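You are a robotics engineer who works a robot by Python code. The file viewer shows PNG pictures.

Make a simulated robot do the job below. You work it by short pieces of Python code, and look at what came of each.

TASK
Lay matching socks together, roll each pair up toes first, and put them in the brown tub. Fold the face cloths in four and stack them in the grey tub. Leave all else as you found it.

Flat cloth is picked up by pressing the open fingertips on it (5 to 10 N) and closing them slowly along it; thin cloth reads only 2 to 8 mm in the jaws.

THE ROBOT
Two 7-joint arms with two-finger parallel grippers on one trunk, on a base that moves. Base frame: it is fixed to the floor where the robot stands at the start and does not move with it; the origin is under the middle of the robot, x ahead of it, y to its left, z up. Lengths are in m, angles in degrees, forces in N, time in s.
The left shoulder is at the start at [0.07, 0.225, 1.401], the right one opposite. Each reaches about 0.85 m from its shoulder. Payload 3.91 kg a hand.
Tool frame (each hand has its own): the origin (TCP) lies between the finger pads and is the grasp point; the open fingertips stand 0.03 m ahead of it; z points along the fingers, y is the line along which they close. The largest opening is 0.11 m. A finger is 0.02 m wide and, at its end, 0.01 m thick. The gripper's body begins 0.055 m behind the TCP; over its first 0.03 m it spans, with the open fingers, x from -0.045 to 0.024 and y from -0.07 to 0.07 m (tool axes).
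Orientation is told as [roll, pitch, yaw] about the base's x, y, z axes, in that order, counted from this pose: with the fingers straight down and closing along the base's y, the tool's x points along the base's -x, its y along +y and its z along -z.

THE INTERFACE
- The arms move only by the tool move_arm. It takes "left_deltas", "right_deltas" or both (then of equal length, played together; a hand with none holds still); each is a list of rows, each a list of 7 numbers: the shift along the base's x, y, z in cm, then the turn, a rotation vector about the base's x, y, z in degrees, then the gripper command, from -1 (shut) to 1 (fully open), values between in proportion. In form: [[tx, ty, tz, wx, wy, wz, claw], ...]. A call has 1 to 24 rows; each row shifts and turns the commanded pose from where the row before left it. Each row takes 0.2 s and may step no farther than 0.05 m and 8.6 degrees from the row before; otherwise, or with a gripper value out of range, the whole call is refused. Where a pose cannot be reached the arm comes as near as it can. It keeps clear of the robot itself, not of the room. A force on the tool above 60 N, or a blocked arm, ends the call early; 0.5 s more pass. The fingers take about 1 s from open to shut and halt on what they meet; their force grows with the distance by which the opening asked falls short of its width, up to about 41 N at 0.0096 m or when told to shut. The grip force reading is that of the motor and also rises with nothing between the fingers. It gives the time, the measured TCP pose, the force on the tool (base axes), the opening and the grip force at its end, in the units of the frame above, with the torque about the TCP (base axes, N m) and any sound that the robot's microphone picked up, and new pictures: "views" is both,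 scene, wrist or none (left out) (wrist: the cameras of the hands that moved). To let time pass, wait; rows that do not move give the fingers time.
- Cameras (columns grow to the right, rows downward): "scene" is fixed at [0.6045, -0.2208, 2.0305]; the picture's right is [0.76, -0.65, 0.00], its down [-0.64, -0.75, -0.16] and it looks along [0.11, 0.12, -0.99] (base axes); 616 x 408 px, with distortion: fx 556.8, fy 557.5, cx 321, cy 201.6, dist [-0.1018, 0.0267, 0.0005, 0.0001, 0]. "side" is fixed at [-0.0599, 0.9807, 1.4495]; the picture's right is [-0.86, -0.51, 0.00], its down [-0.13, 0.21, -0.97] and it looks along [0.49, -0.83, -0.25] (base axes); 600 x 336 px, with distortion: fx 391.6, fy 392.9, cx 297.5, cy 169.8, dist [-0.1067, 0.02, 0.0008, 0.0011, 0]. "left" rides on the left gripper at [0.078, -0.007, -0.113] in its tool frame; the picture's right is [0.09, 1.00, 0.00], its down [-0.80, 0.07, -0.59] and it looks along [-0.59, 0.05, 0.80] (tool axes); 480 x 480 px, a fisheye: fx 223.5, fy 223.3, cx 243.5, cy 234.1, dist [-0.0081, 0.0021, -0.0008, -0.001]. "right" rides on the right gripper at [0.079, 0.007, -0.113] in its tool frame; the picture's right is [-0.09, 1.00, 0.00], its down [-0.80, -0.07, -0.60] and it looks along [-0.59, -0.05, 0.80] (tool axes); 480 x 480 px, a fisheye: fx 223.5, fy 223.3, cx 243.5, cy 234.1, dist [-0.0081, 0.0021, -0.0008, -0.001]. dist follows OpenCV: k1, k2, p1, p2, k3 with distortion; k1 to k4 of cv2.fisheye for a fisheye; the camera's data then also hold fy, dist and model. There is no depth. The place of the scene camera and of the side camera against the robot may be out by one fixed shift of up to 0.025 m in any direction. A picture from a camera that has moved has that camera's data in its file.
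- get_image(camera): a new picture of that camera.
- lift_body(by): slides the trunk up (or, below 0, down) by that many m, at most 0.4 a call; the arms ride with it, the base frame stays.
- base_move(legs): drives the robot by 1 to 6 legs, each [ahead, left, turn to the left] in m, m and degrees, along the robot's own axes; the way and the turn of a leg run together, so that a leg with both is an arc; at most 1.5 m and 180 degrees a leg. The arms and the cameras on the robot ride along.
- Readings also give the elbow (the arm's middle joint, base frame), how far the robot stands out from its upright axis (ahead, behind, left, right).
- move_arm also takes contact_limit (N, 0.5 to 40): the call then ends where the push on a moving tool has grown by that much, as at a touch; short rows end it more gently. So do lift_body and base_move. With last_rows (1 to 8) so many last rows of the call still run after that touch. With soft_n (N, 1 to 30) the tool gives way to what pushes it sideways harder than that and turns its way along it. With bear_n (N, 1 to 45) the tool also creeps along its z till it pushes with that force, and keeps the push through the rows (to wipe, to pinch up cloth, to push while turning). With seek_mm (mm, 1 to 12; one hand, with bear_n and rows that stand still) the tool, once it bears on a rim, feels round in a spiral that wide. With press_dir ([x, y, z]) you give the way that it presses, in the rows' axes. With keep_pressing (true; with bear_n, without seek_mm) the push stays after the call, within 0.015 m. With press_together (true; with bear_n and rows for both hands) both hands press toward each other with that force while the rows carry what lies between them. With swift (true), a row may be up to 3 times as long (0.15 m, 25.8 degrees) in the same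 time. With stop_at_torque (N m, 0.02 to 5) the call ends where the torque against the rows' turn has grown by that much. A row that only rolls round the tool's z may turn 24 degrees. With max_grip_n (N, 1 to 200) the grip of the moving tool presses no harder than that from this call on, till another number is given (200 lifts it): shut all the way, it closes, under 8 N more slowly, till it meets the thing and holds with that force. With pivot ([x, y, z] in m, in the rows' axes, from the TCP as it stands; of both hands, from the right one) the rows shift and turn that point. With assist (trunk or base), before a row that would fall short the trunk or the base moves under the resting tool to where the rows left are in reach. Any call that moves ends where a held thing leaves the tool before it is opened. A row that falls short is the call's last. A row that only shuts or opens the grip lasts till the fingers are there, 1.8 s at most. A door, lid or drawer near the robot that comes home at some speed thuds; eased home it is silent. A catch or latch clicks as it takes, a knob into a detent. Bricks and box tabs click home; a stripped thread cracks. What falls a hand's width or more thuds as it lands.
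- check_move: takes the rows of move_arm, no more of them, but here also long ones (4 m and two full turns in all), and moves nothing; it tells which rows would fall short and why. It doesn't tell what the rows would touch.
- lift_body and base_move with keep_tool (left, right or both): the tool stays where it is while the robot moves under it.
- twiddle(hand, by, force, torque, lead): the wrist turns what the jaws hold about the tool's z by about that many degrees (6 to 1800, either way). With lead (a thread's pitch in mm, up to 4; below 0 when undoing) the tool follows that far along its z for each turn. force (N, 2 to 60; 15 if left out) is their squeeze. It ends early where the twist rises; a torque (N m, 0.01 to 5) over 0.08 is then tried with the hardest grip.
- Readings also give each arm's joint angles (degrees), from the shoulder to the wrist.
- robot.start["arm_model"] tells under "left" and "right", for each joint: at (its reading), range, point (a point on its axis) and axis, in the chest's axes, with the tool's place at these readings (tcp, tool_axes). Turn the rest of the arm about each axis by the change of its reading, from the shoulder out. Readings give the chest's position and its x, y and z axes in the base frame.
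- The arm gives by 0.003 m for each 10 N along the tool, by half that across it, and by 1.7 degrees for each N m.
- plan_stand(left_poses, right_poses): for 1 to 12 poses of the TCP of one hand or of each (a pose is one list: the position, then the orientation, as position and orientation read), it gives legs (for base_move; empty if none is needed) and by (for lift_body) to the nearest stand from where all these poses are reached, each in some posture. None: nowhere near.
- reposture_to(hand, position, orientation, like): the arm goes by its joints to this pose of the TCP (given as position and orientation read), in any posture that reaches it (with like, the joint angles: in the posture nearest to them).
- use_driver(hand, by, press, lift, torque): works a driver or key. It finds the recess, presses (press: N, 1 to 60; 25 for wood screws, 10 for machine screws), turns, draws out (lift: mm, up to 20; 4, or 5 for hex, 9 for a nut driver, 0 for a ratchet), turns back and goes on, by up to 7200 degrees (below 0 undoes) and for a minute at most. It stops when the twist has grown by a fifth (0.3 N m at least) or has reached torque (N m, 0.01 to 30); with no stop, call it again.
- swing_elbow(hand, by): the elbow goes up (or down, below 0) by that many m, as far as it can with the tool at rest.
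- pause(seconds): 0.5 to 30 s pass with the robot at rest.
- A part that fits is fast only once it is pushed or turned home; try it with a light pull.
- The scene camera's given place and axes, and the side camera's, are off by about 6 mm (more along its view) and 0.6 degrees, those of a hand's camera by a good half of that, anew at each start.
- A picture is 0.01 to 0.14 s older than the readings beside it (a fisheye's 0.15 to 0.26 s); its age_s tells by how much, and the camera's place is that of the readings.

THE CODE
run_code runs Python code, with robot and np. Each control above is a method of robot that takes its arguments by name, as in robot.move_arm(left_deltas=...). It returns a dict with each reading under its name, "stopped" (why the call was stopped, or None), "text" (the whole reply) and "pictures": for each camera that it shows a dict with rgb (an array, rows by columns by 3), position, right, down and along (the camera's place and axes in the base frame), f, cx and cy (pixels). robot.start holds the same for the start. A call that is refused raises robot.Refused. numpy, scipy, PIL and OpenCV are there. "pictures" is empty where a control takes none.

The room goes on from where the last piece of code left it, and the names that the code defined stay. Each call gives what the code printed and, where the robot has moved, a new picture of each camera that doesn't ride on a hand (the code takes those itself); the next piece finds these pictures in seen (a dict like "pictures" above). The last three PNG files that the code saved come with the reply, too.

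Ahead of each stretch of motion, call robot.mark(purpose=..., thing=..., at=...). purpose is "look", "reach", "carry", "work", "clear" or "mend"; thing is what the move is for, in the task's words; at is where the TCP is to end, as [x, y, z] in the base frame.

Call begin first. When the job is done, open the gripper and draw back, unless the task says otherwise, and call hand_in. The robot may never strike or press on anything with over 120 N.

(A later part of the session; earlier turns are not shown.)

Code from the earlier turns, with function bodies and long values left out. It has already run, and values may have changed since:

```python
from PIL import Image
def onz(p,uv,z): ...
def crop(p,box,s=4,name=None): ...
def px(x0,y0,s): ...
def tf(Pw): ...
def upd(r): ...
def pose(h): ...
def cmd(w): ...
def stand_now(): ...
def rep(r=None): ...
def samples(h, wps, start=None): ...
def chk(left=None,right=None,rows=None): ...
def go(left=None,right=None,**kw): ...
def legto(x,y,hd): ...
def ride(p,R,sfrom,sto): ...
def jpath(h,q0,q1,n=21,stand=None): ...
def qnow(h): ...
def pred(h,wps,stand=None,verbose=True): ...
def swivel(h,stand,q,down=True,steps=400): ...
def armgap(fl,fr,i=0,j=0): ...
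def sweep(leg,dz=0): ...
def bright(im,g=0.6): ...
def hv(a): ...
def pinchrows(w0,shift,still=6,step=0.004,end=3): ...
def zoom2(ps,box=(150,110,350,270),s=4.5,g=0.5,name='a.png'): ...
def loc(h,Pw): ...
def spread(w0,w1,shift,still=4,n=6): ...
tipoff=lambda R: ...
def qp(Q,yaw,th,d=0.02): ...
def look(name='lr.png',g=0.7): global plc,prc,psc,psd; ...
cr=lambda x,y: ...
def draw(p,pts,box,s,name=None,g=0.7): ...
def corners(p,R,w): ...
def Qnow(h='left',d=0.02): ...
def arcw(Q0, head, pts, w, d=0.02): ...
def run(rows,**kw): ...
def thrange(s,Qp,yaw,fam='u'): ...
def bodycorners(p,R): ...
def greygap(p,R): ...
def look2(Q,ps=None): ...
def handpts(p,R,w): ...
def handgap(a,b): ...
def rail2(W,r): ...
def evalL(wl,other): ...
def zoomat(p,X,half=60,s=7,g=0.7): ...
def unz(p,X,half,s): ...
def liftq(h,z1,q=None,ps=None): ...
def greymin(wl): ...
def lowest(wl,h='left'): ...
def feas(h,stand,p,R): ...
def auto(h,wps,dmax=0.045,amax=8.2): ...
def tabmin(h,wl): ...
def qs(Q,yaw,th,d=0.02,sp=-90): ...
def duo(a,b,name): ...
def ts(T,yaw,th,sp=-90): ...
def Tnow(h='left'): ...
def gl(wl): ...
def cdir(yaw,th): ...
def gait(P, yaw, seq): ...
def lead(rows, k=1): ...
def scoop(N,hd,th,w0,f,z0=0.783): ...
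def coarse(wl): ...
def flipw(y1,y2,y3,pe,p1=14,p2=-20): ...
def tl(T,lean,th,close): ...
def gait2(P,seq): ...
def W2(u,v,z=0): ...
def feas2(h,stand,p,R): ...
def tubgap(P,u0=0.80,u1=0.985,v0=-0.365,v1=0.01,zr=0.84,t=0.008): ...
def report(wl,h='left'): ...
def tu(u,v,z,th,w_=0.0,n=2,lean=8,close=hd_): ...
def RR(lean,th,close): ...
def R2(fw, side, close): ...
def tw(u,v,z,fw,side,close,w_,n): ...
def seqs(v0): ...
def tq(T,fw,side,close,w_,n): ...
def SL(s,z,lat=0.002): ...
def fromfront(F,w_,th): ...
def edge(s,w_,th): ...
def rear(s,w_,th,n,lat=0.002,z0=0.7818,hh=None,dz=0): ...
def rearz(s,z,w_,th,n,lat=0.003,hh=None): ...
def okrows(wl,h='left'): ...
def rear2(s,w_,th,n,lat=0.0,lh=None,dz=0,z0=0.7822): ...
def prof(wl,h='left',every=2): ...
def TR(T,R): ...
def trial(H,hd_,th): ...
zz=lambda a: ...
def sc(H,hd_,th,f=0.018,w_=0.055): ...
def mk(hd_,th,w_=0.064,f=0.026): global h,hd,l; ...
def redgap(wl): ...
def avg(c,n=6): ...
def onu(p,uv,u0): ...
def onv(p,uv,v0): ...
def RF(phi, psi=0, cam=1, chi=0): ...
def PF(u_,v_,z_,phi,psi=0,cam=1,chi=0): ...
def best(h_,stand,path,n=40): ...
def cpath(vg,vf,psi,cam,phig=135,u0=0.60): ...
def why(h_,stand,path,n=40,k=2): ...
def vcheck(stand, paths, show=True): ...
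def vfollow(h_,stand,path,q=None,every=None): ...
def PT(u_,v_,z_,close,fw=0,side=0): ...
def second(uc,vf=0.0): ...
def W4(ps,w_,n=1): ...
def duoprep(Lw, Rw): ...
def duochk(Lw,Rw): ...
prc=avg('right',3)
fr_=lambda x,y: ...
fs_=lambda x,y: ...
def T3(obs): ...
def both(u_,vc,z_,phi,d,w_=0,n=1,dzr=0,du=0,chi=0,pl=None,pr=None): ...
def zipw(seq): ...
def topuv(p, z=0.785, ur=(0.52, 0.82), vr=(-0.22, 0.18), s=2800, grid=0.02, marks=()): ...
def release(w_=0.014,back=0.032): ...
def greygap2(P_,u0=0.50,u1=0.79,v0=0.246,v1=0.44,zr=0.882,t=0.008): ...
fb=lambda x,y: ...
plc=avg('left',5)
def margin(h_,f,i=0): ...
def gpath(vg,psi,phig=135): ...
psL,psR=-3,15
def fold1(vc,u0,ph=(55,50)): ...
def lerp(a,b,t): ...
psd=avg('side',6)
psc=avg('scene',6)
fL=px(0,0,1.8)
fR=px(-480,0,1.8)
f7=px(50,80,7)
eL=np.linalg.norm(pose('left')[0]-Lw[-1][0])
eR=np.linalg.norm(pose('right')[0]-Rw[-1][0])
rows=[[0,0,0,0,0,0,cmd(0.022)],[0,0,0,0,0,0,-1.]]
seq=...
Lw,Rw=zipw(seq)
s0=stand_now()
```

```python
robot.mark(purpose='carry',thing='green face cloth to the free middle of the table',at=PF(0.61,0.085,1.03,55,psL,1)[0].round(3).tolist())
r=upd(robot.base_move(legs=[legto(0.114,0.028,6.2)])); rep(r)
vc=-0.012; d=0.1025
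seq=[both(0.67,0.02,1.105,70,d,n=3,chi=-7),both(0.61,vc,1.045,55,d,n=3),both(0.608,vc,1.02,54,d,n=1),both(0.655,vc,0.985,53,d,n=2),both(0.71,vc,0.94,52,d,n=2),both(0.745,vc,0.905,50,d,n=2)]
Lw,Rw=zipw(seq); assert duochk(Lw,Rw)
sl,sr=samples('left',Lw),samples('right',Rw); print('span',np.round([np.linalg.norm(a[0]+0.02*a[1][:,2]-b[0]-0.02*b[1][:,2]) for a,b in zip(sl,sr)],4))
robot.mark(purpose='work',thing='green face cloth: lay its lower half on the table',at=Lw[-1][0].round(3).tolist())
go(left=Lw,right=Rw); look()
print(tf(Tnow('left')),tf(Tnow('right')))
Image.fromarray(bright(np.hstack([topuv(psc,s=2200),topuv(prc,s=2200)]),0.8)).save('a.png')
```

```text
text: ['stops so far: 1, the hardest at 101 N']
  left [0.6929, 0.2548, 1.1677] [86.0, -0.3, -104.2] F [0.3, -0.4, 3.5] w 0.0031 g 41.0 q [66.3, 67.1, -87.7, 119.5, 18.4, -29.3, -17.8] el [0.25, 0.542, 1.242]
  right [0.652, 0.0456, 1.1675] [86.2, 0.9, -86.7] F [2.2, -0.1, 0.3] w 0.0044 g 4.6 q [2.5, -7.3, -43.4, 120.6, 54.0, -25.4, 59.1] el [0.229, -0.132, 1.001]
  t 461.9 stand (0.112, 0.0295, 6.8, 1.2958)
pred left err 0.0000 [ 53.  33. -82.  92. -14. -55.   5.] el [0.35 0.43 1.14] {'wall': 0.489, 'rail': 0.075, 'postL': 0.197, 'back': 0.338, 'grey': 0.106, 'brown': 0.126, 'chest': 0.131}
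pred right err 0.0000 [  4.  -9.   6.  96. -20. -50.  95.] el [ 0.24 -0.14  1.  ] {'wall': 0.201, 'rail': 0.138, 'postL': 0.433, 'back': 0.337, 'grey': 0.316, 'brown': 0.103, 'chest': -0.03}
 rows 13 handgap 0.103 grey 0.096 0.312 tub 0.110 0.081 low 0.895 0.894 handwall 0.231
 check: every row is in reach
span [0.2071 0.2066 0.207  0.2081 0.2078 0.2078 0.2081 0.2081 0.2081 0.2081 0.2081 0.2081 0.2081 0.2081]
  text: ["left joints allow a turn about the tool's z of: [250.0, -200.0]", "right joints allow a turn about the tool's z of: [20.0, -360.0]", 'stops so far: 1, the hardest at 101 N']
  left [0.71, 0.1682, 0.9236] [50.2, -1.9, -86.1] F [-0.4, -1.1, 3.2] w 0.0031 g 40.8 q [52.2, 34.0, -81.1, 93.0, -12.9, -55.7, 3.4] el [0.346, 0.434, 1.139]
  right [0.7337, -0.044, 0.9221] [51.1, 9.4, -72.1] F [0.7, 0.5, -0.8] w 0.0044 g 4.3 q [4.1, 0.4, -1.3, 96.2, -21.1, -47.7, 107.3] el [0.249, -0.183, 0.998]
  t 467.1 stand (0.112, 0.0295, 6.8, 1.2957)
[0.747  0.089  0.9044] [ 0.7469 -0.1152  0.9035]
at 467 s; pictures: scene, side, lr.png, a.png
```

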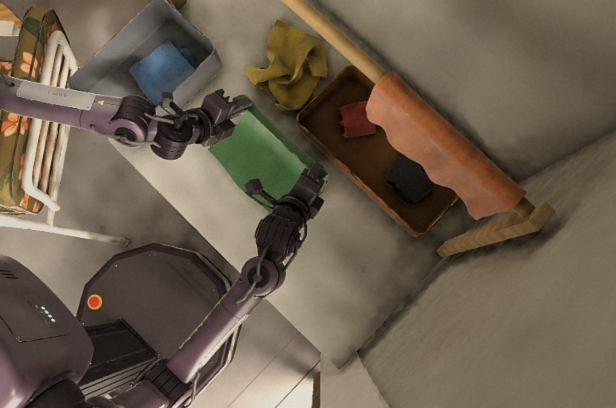

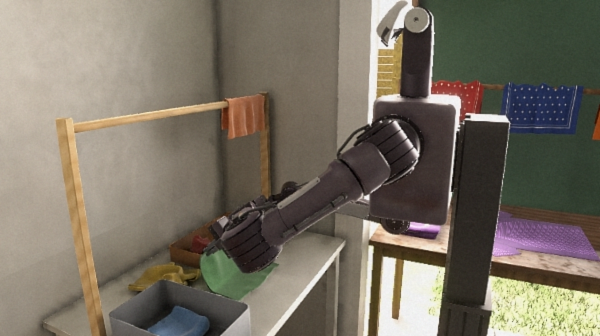

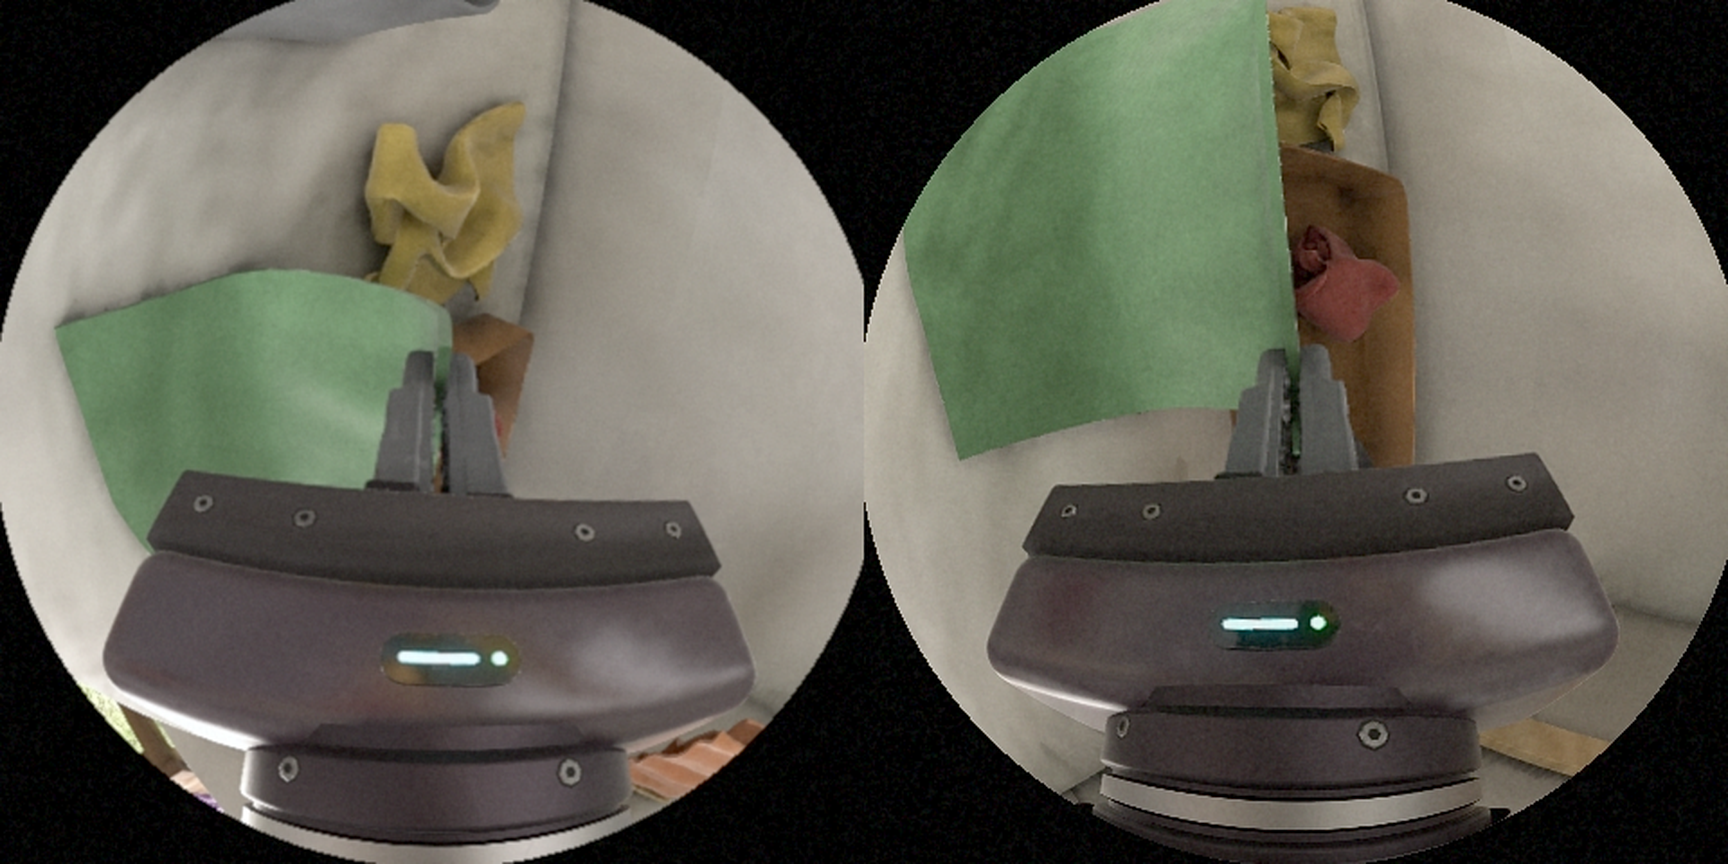

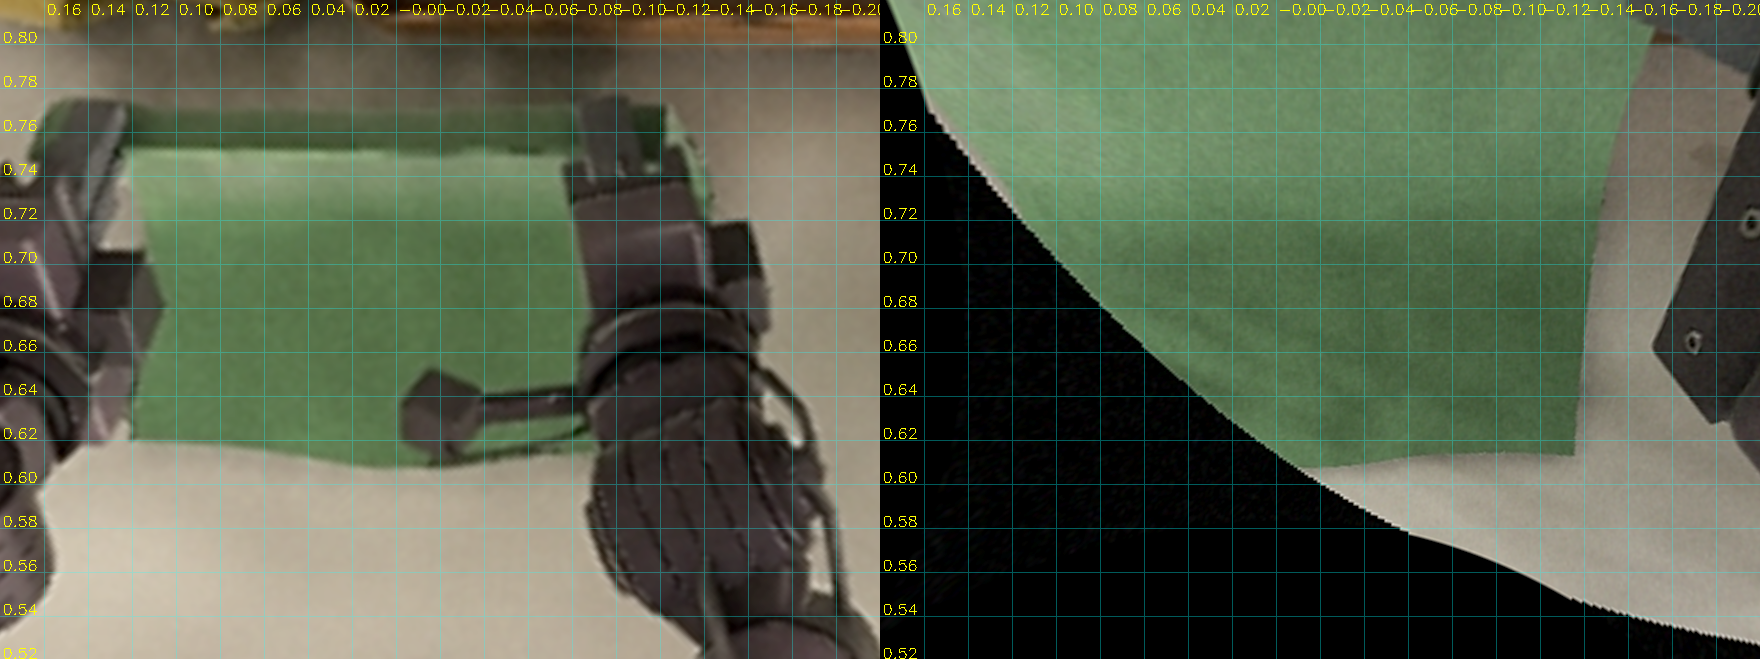

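```python
vc=-0.007
seq2=[both(0.72,vc-0.004,0.895,50,d,n=1),both(0.685,vc-0.002,0.862,50,d,n=2,du=0.001),both(0.656,vc,0.822,52,d,n=2,du=0.003),both(0.64,vc,0.802,53,d,n=2,du=0.003)]
Lw,Rw=zipw(seq2); assert duochk(Lw,Rw)
robot.mark(purpose='work',thing='green face cloth: fold it in half',at=Lw[-1][0].round(3).tolist())
go(left=Lw,right=Rw); look()
print(tf(Tnow('left')),tf(Tnow('right')))
Image.fromarray(bright(np.hstack([topuv(psc,z=0.79,s=2200),topuv(plc,z=0.787,s=2200)]),0.8)).save('a.png')
Lr,Rr=release(); uc,vcc,cls=0.673,-0.008,-85.5
Lw=Lr+W4([PT(0.64,0.06,0.86,-25,22,10),PT(uc,vcc,0.83,cls)],0.06); Rw=Rr+W4([PF(0.595,-0.16,0.87,55,12,1),PF(0.60,-0.21,0.92,60,8,1)],0.03)
Lw,Rw=duoprep(Lw,Rw); duochk(Lw,Rw)
rest=[PT(uc,vcc,0.785,cls),PT(uc,vcc+0.005,0.90,cls),PT(0.69,0.13,1.015,-45,10),PT(0.72,0.29,1.03,-5,15),PT(0.74,0.325,0.95,6.2,15),PT(0.63,0.325,0.83,6.2,25)]
vfollow('left',stand_now(),[w[:2] for w in Lw[2:]]+rest,every=5); vcheck(stand_now(),{'left':[w[:2] for w in Lw[2:]]+rest,'right':[w[:2] for w in Rw[2:]]})
```

```text
pred left err 0.0000 [  52.   33. -112.   93.   26.  -57.   -4.] el [0.34 0.43 1.13] {'wall': 0.488, 'rail': 0.173, 'postL': 0.282, 'back': 0.336, 'grey': 0.032, 'brown': 0.124, 'chest': 0.152}
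pred right err 0.0000 [-17.   2.  -5.  98. -12. -27. 100.] el [ 0.14 -0.2   1.  ] {'wall': 0.189, 'rail': 0.175, 'postL': 0.515, 'back': 0.335, 'grey': 0.286, 'brown': 0.101, 'chest': 0.038}
 rows 7 handgap 0.104 grey 0.039 0.290 tub 0.108 0.079 low 0.792 0.788 handwall 0.231
 check: every row is in reach
  text: ["left joints allow a turn about the tool's z of: [240.0, -270.0]", "right joints allow a turn about the tool's z of: [30.0, -360.0]", 'stops so far: 1, the hardest at 101 N']
  left [0.6028, 0.1637, 0.8203] [52.9, -1.7, -86.4] F [1.3, -1.8, 1.8] w 0.0031 g 40.5 q [52.3, 33.4, -113.1, 94.5, 26.9, -57.4, -4.7] el [0.34, 0.432, 1.13]
  right [0.6218, -0.0497, 0.8203] [53.9, 9.2, -71.9] F [1.4, 0.2, 0.4] w 0.0044 g 3.7 q [-17.4, 3.0, -6.0, 99.3, -11.3, -27.1, 100.5] el [0.139, -0.2081, 1.004]
  t 469.8 stand (0.112, 0.0295, 6.8, 1.2955)
[0.6408 0.096  0.8022] [ 0.6359 -0.1088  0.8029]
pred left err 0.0000 [ 71. -13. -90.  24. -75. -11. -56.] el [0.44 0.21 1.2 ] {'wall': 0.356, 'rail': 0.081, 'postL': 0.306, 'back': 0.292, 'grey': 0.032, 'brown': 0.103, 'chest': 0.072}
pred right err 0.0000 [-31.   9.   7. 123. -17. -31. 108.] el [ 0.08 -0.25  1.03] {'wall': 0.14, 'rail': 0.284, 'postL': 0.56, 'back': 0.448, 'grey': 0.285, 'brown': 0.173, 'chest': 0.045}
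 rows 17 handgap 0.106 grey 0.038 0.289 tub 0.116 0.151 low 0.787 0.786 handwall 0.161
 check: every row is in reach
   left err 0.016 [67, 63, -100, 99, -38, -27, 24] {'wall': 0.36, 'chest': 0.05, 'grey': -0.03, 'rail': 0.04}
       0 [0.64 0.1  0.8 ] [52, 33, -112, 94, 26, -57, -4] [0.34 0.43 1.13]
       5 [0.63 0.08 0.84] [48, 39, -87, 103, -22, -54, 3] [0.32 0.45 1.13]
       10 [0.65 0.04 0.85] [57, 23, -76, 83, -65, -35, -2] [0.38 0.39 1.15]
       15 [0.67 0.01 0.84] [68, 2, -84, 50, -73, -20, -37] [0.43 0.29 1.18]
       20 [ 0.67 -0.01  0.81] [69, -15, -88, 18, -73, -14, -61] [0.43 0.19 1.19]
       25 [0.68 0.04 0.94] [83, 7, -92, 60, -82, -7, -26] [0.45 0.31 1.26]
       30 [0.69 0.16 1.02] [94, 29, -94, 81, -82, -4, 7] [0.41 0.42 1.31]
       35 [0.72 0.29 1.03] [93, 45, -91, 81, -79, -7, 24] [0.35 0.49 1.31]
       40 [0.7  0.33 0.91] [79, 53, -94, 84, -61, -14, 28] [0.32 0.51 1.26]
   check: every row is in reach
at 470 s; pictures: scene, side, lr.png, a.png
```

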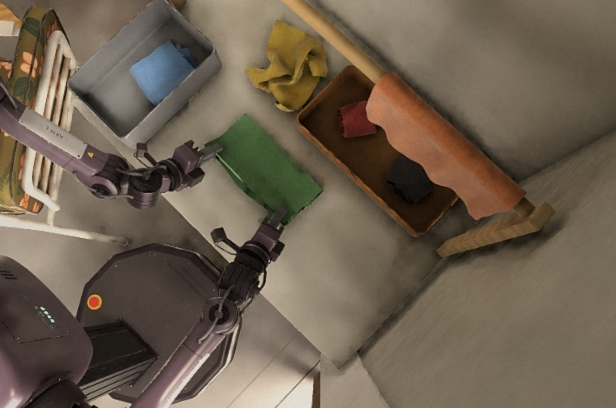

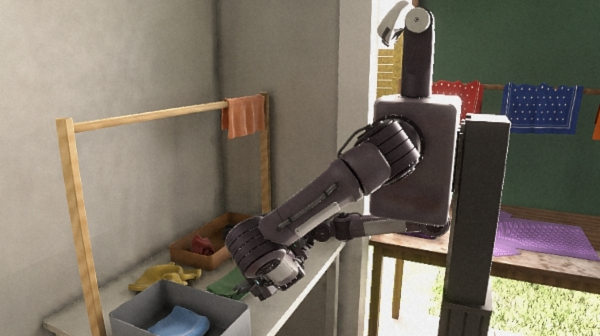

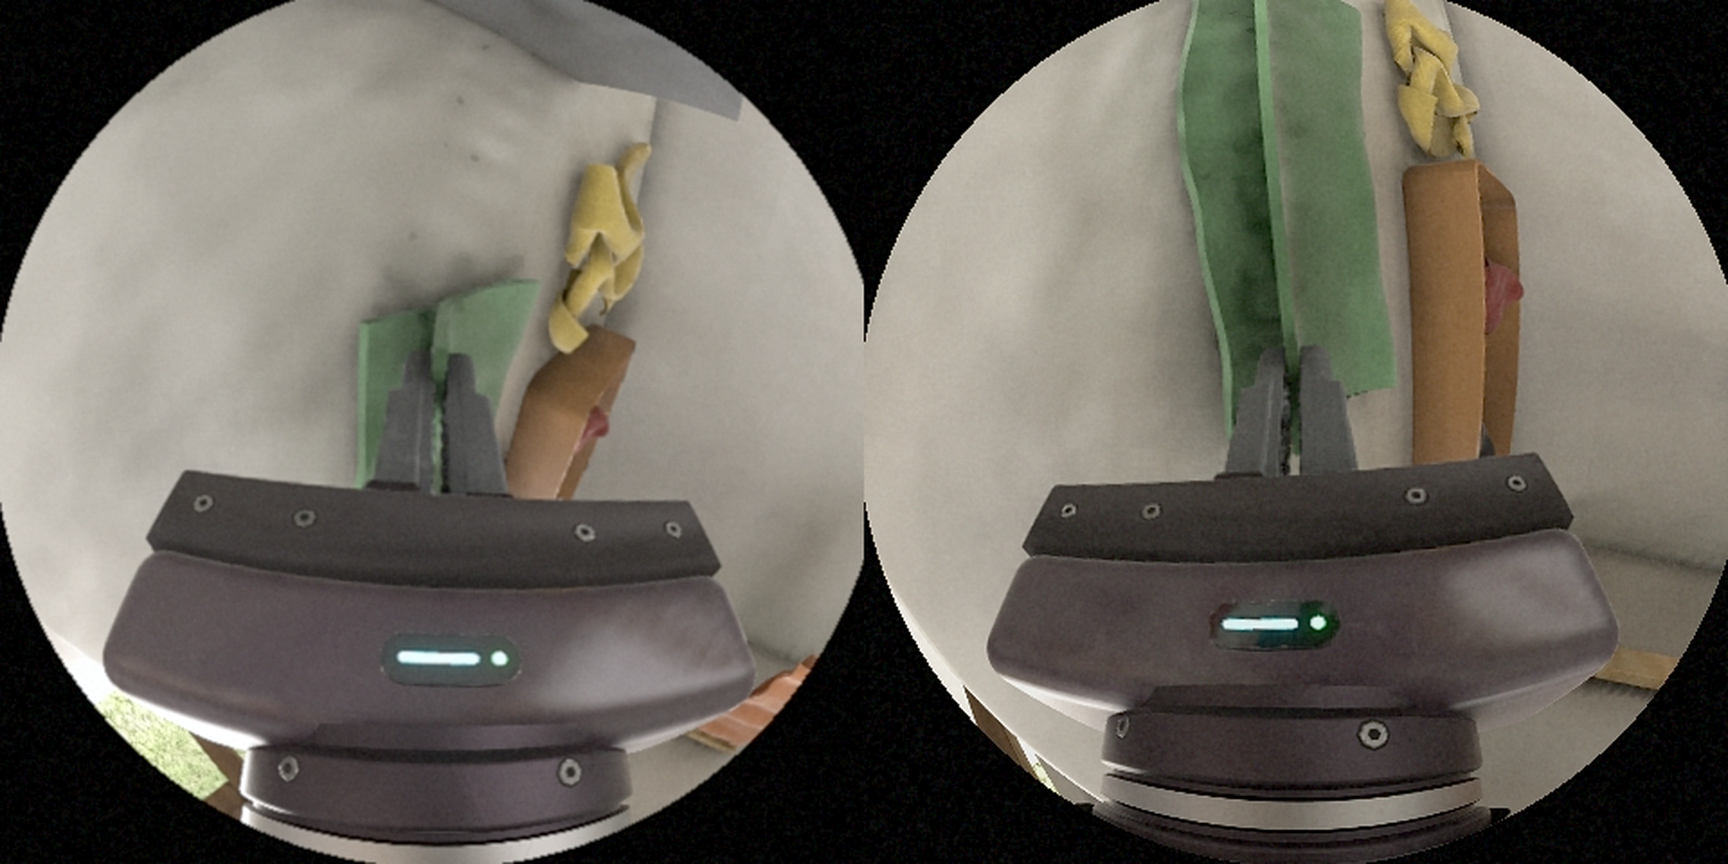

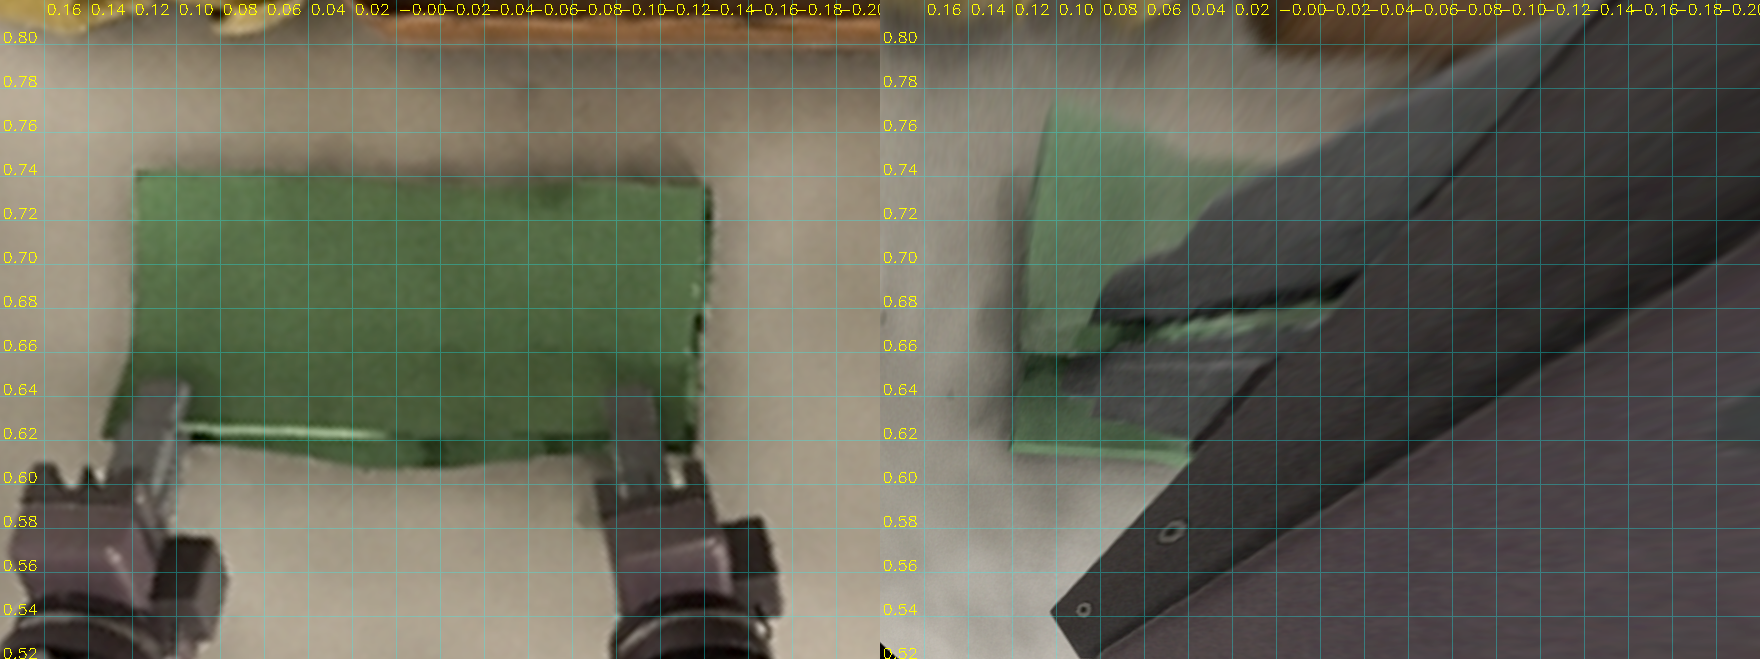

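```python
robot.mark(purpose='reach',thing='green face cloth: let go of the hem and go to its middle for the second fold',at=Lw[-1][0].round(3).tolist())
go(left=Lw,right=Rw); look()
print(tf(Tnow('left')),tf(Tnow('right')))
Image.fromarray(bright(np.hstack([topuv(psc,z=0.79,s=2200),topuv(plc,z=0.79,s=2200,marks=[tf(Tnow())])]),0.8)).save('a.png')
for z_ in(0.792,0.785,0.778): print(z_,okrows(auto('left',[(*PT(0.672,-0.008,z_,cls),0.06,3)]))[1])
```

```text
text: ["left joints allow a turn about the tool's z of: [160.0, -280.0]", "right joints allow a turn about the tool's z of: [60.0, -320.0]", 'stops so far: 1, the hardest at 101 N']
  left [0.6711, 0.0639, 0.8597] [-0.1, -0.1, -175.5] F [-0.6, -0.8, 1.5] w 0.0595 g 0.0 q [70.7, -10.6, -88.9, 28.7, -75.3, -13.2, -54.5] el [0.438, 0.218, 1.2]
  right [0.5948, -0.1521, 0.9354] [60.2, 4.1, -76.8] F [0.1, -0.4, 0.6] w 0.0303 g 0.1 q [-31.0, 8.7, 6.8, 124.2, -16.8, -30.7, 107.9] el [0.078, -0.249, 1.032]
  t 474.9 stand (0.112, 0.0295, 6.8, 1.2955)
[ 0.674  -0.0089  0.8297] [ 0.6006 -0.2112  0.9205]
0.792 every row is in reach
0.785 every row is in reach
0.778 every row is in reach
at 475 s; pictures: scene, side, lr.png, a.png
```

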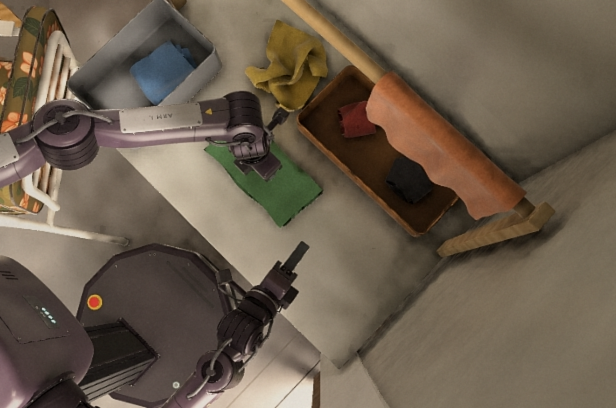

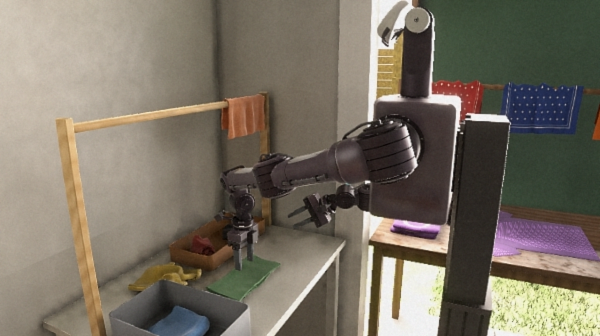

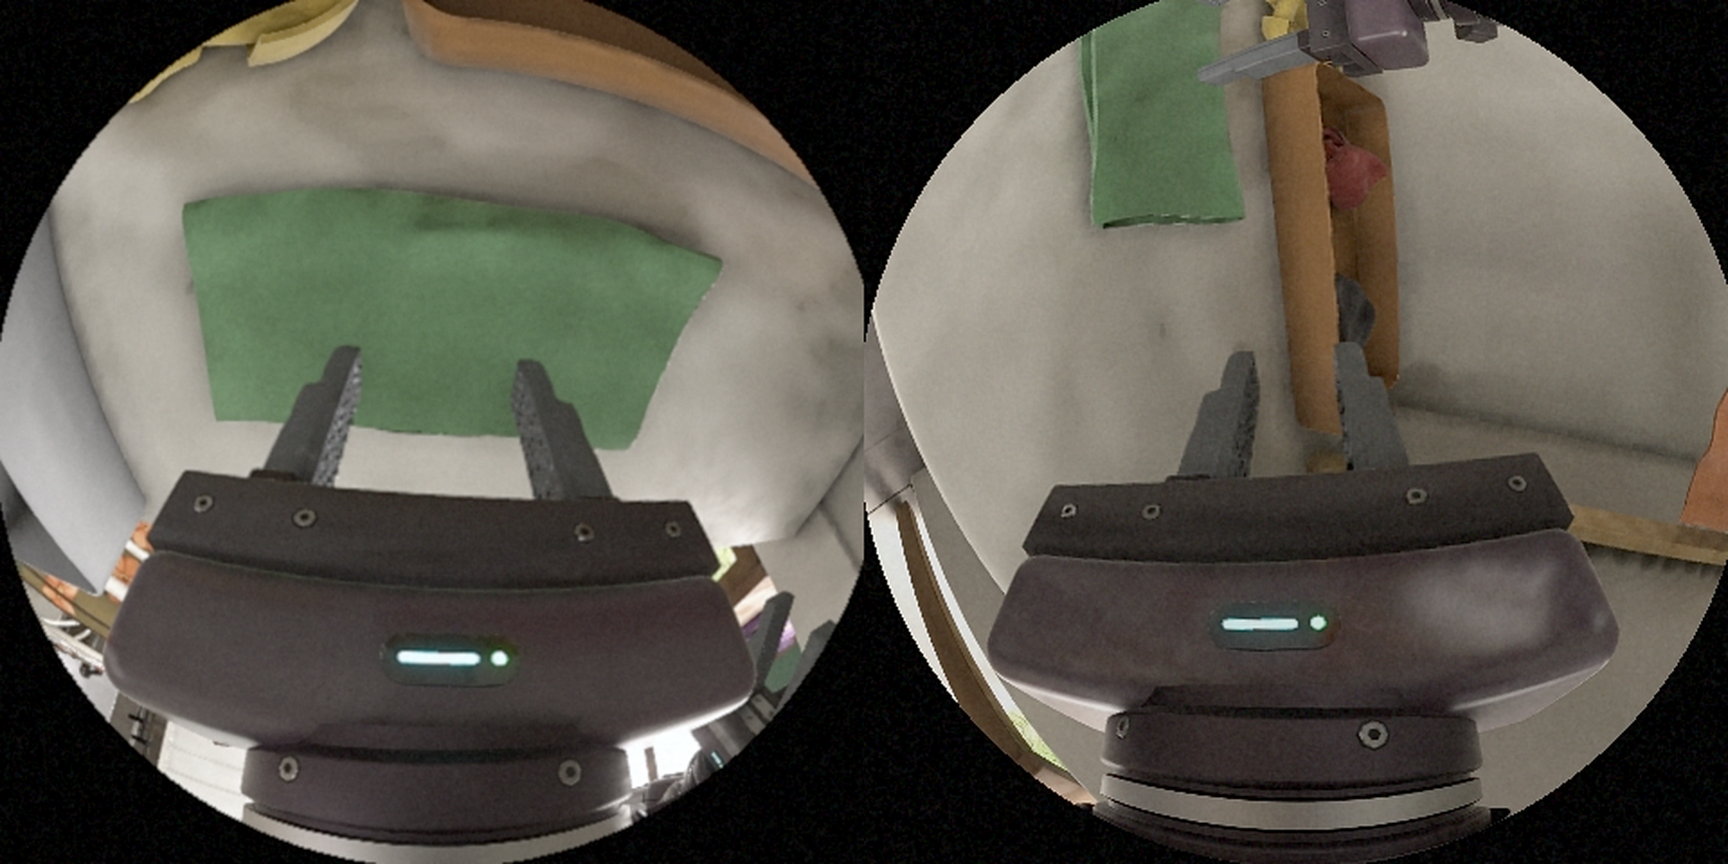

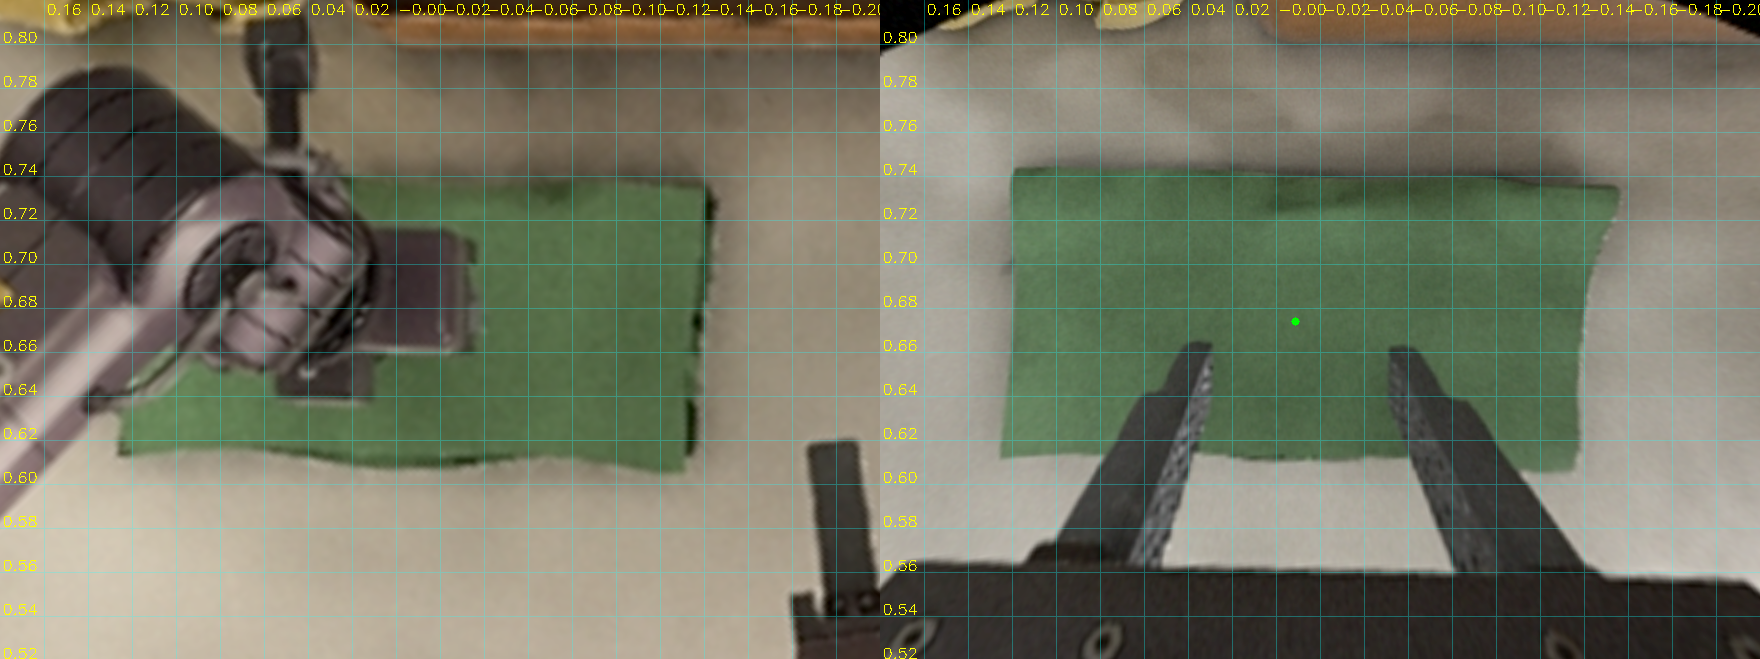

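```python
tp=PT(0.677,-0.009,0.792,-86)
wl=auto('left',[(*tp,0.06,3)]); ok,t=okrows(wl); assert ok
robot.mark(purpose='reach',thing='green face cloth: its middle line',at=tp[0].round(3).tolist())
go(left=wl)
robot.mark(purpose='work',thing='green face cloth: pinch up the second fold',at=tp[0].round(3).tolist())
run({'left':pinchrows(0.06,[0,0,0],still=4,step=0.007,end=1)},bear_n=7); look()
print(tf(Tnow('left')))
```

```text
text: ["left joints allow a turn about the tool's z of: [90.0, -110.0]", 'stops so far: 1, the hardest at 101 N']
  left [0.6741, 0.0643, 0.8224] [0.0, 0.0, -175.9] F [-0.5, -2.5, 1.3] w 0.0595 g 0.1 q [53.9, -11.1, -41.1, 25.1, -61.9, -59.7, -89.8] el [0.408, 0.218, 1.136]
  right [0.5948, -0.1523, 0.9355] [60.2, 4.1, -76.8] F [0.3, -0.4, 0.4] w 0.0303 g 0.0 q [-31.0, 8.7, 6.8, 124.1, -16.8, -30.6, 107.9] el [0.078, -0.249, 1.032]
  t 477.3 stand (0.112, 0.0295, 6.8, 1.2958)
  text: ["left joints allow a turn about the tool's z of: [90.0, -120.0]", 'stops so far: 1, the hardest at 101 N']
  left [0.6747, 0.0637, 0.8185] [0.1, 0.4, -175.9] F [1.8, -1.0, 7.4] w 0.0105 g 38.0 q [53.9, -11.3, -41.7, 24.3, -60.3, -58.9, -90.9] el [0.408, 0.217, 1.136]
  right [0.5946, -0.1522, 0.9356] [60.2, 4.1, -76.8] F [0.1, -0.4, 0.4] w 0.0303 g 0.1 q [-30.9, 8.7, 6.8, 124.0, -16.8, -30.6, 108.0] el [0.0789, -0.249, 1.032]
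  t 482.5 stand (0.112, 0.0295, 6.8, 1.2958)
[ 0.6778 -0.0096  0.7885]
at 483 s; pictures: scene, side, lr.png
```

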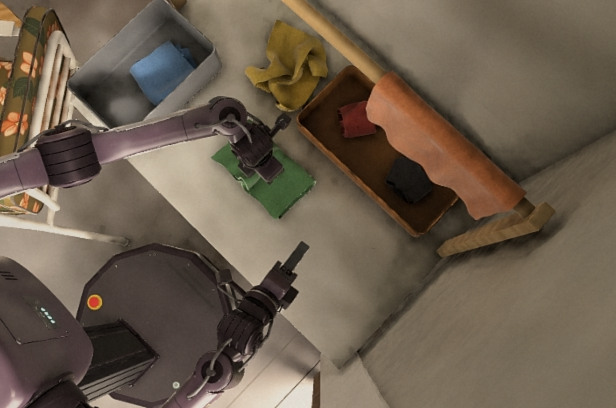

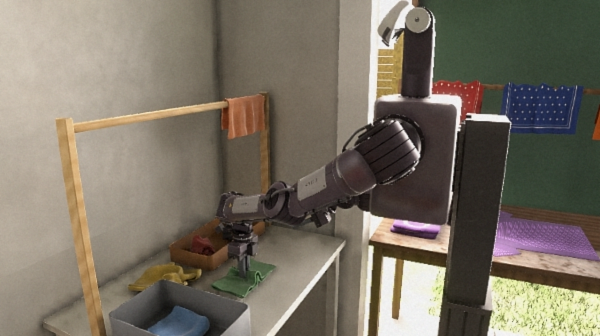

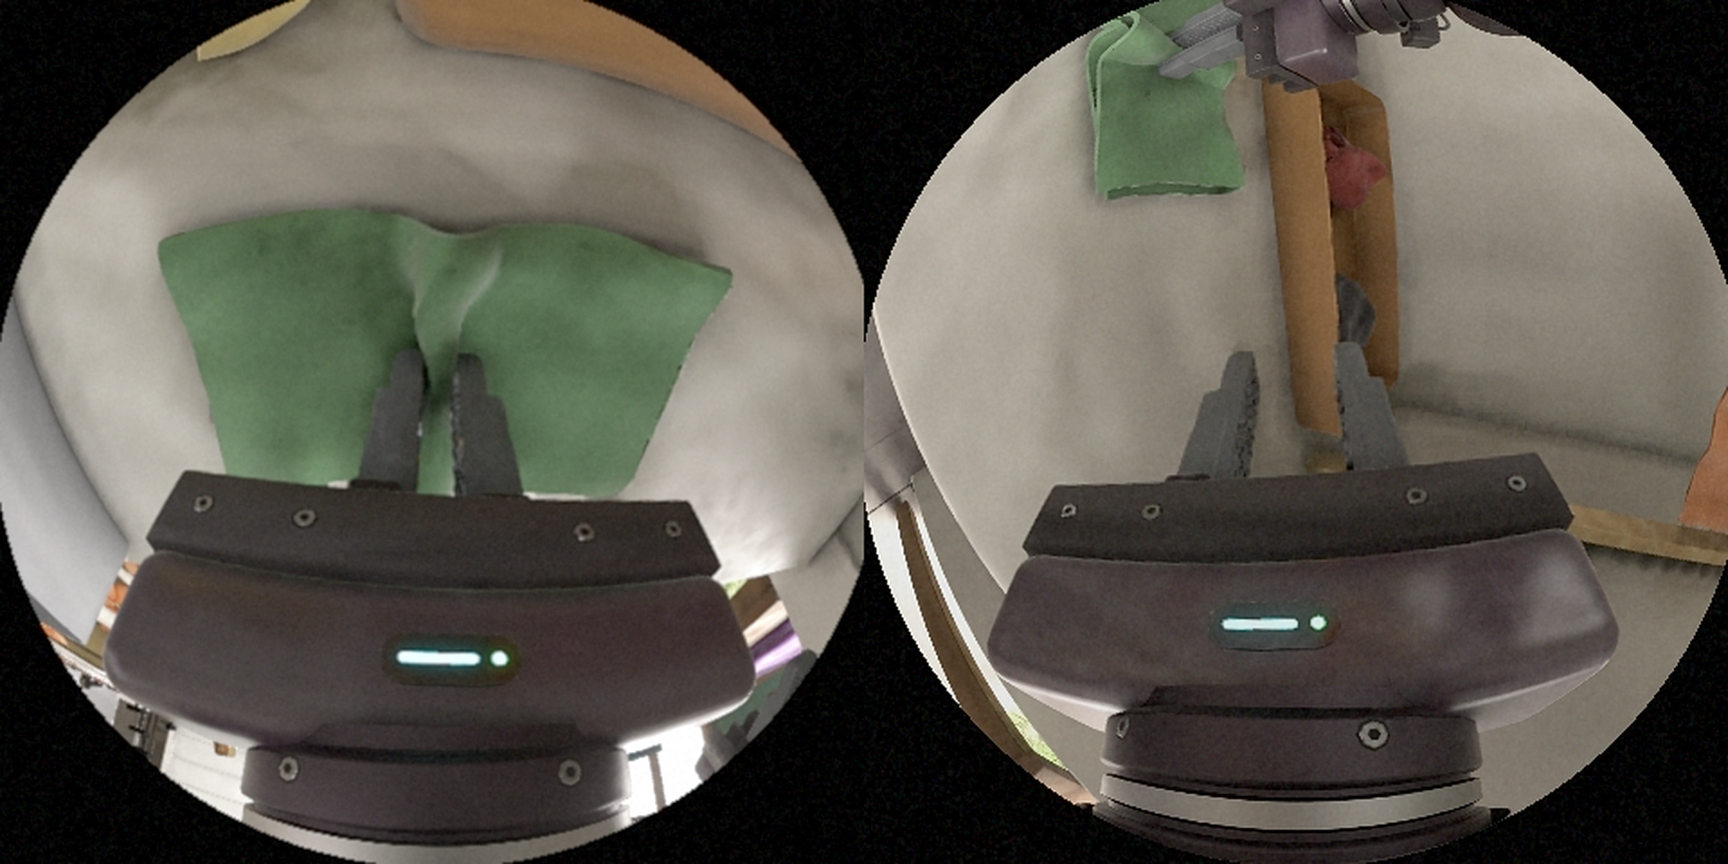

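```python
wl=auto('left',[(*PT(0.677,-0.009,0.84,-86),0,3),(*PT(0.677,-0.005,0.90,-86),0,3),(*PT(0.68,0.03,0.955,-72,6),0,3)]); r_,f_=report(wl); assert 'every row' in r_['text']; print(margin('left',f_))
robot.mark(purpose='carry',thing='green face cloth to the grey tub',at=wl[-1][0].round(3).tolist())
go(left=wl); look()
X=Tnow()-[0,0,0.05]
Image.fromarray(np.hstack([zoomat(psd,X,42,10,0.8),bright(np.asarray(crop(plc,(140,50,350,260),4)),0.8)])).save('a.png')
```

```text
pred left err 0.0106 [  34.  -21.   -2.   72.  -56. -111. -103.] el [0.34 0.18 1.08] {'wall': 0.354, 'rail': 0.07, 'postL': 0.319, 'back': 0.288, 'grey': 0.17, 'brown': 0.077, 'chest': 0.002}
 grey 0.181 tub 0.083 rail 0.083 hand 0.125 low 0.788 rows 9
check: every row is in reach
2(j2)
  text: ["left joints allow a turn about the tool's z of: [180.0, -190.0]", 'stops so far: 1, the hardest at 101 N']
  left [0.6688, 0.1039, 0.9821] [1.3, 5.5, -161.9] F [-1.6, -1.1, 2.2] w 0.0092 g 31.9 q [84.0, 8.0, -89.7, 64.5, -83.4, -9.9, -22.6] el [0.451, 0.316, 1.265]
  right [0.5948, -0.152, 0.9356] [60.2, 4.1, -76.8] F [0.4, -0.6, 0.2] w 0.0303 g 0.0 q [-31.0, 8.7, 6.9, 124.2, -16.8, -30.6, 108.0] el [0.078, -0.249, 1.032]
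  t 486.1 stand (0.112, 0.0295, 6.8, 1.2955)
at 487 s; pictures: scene, side, lr.png, a.png
```

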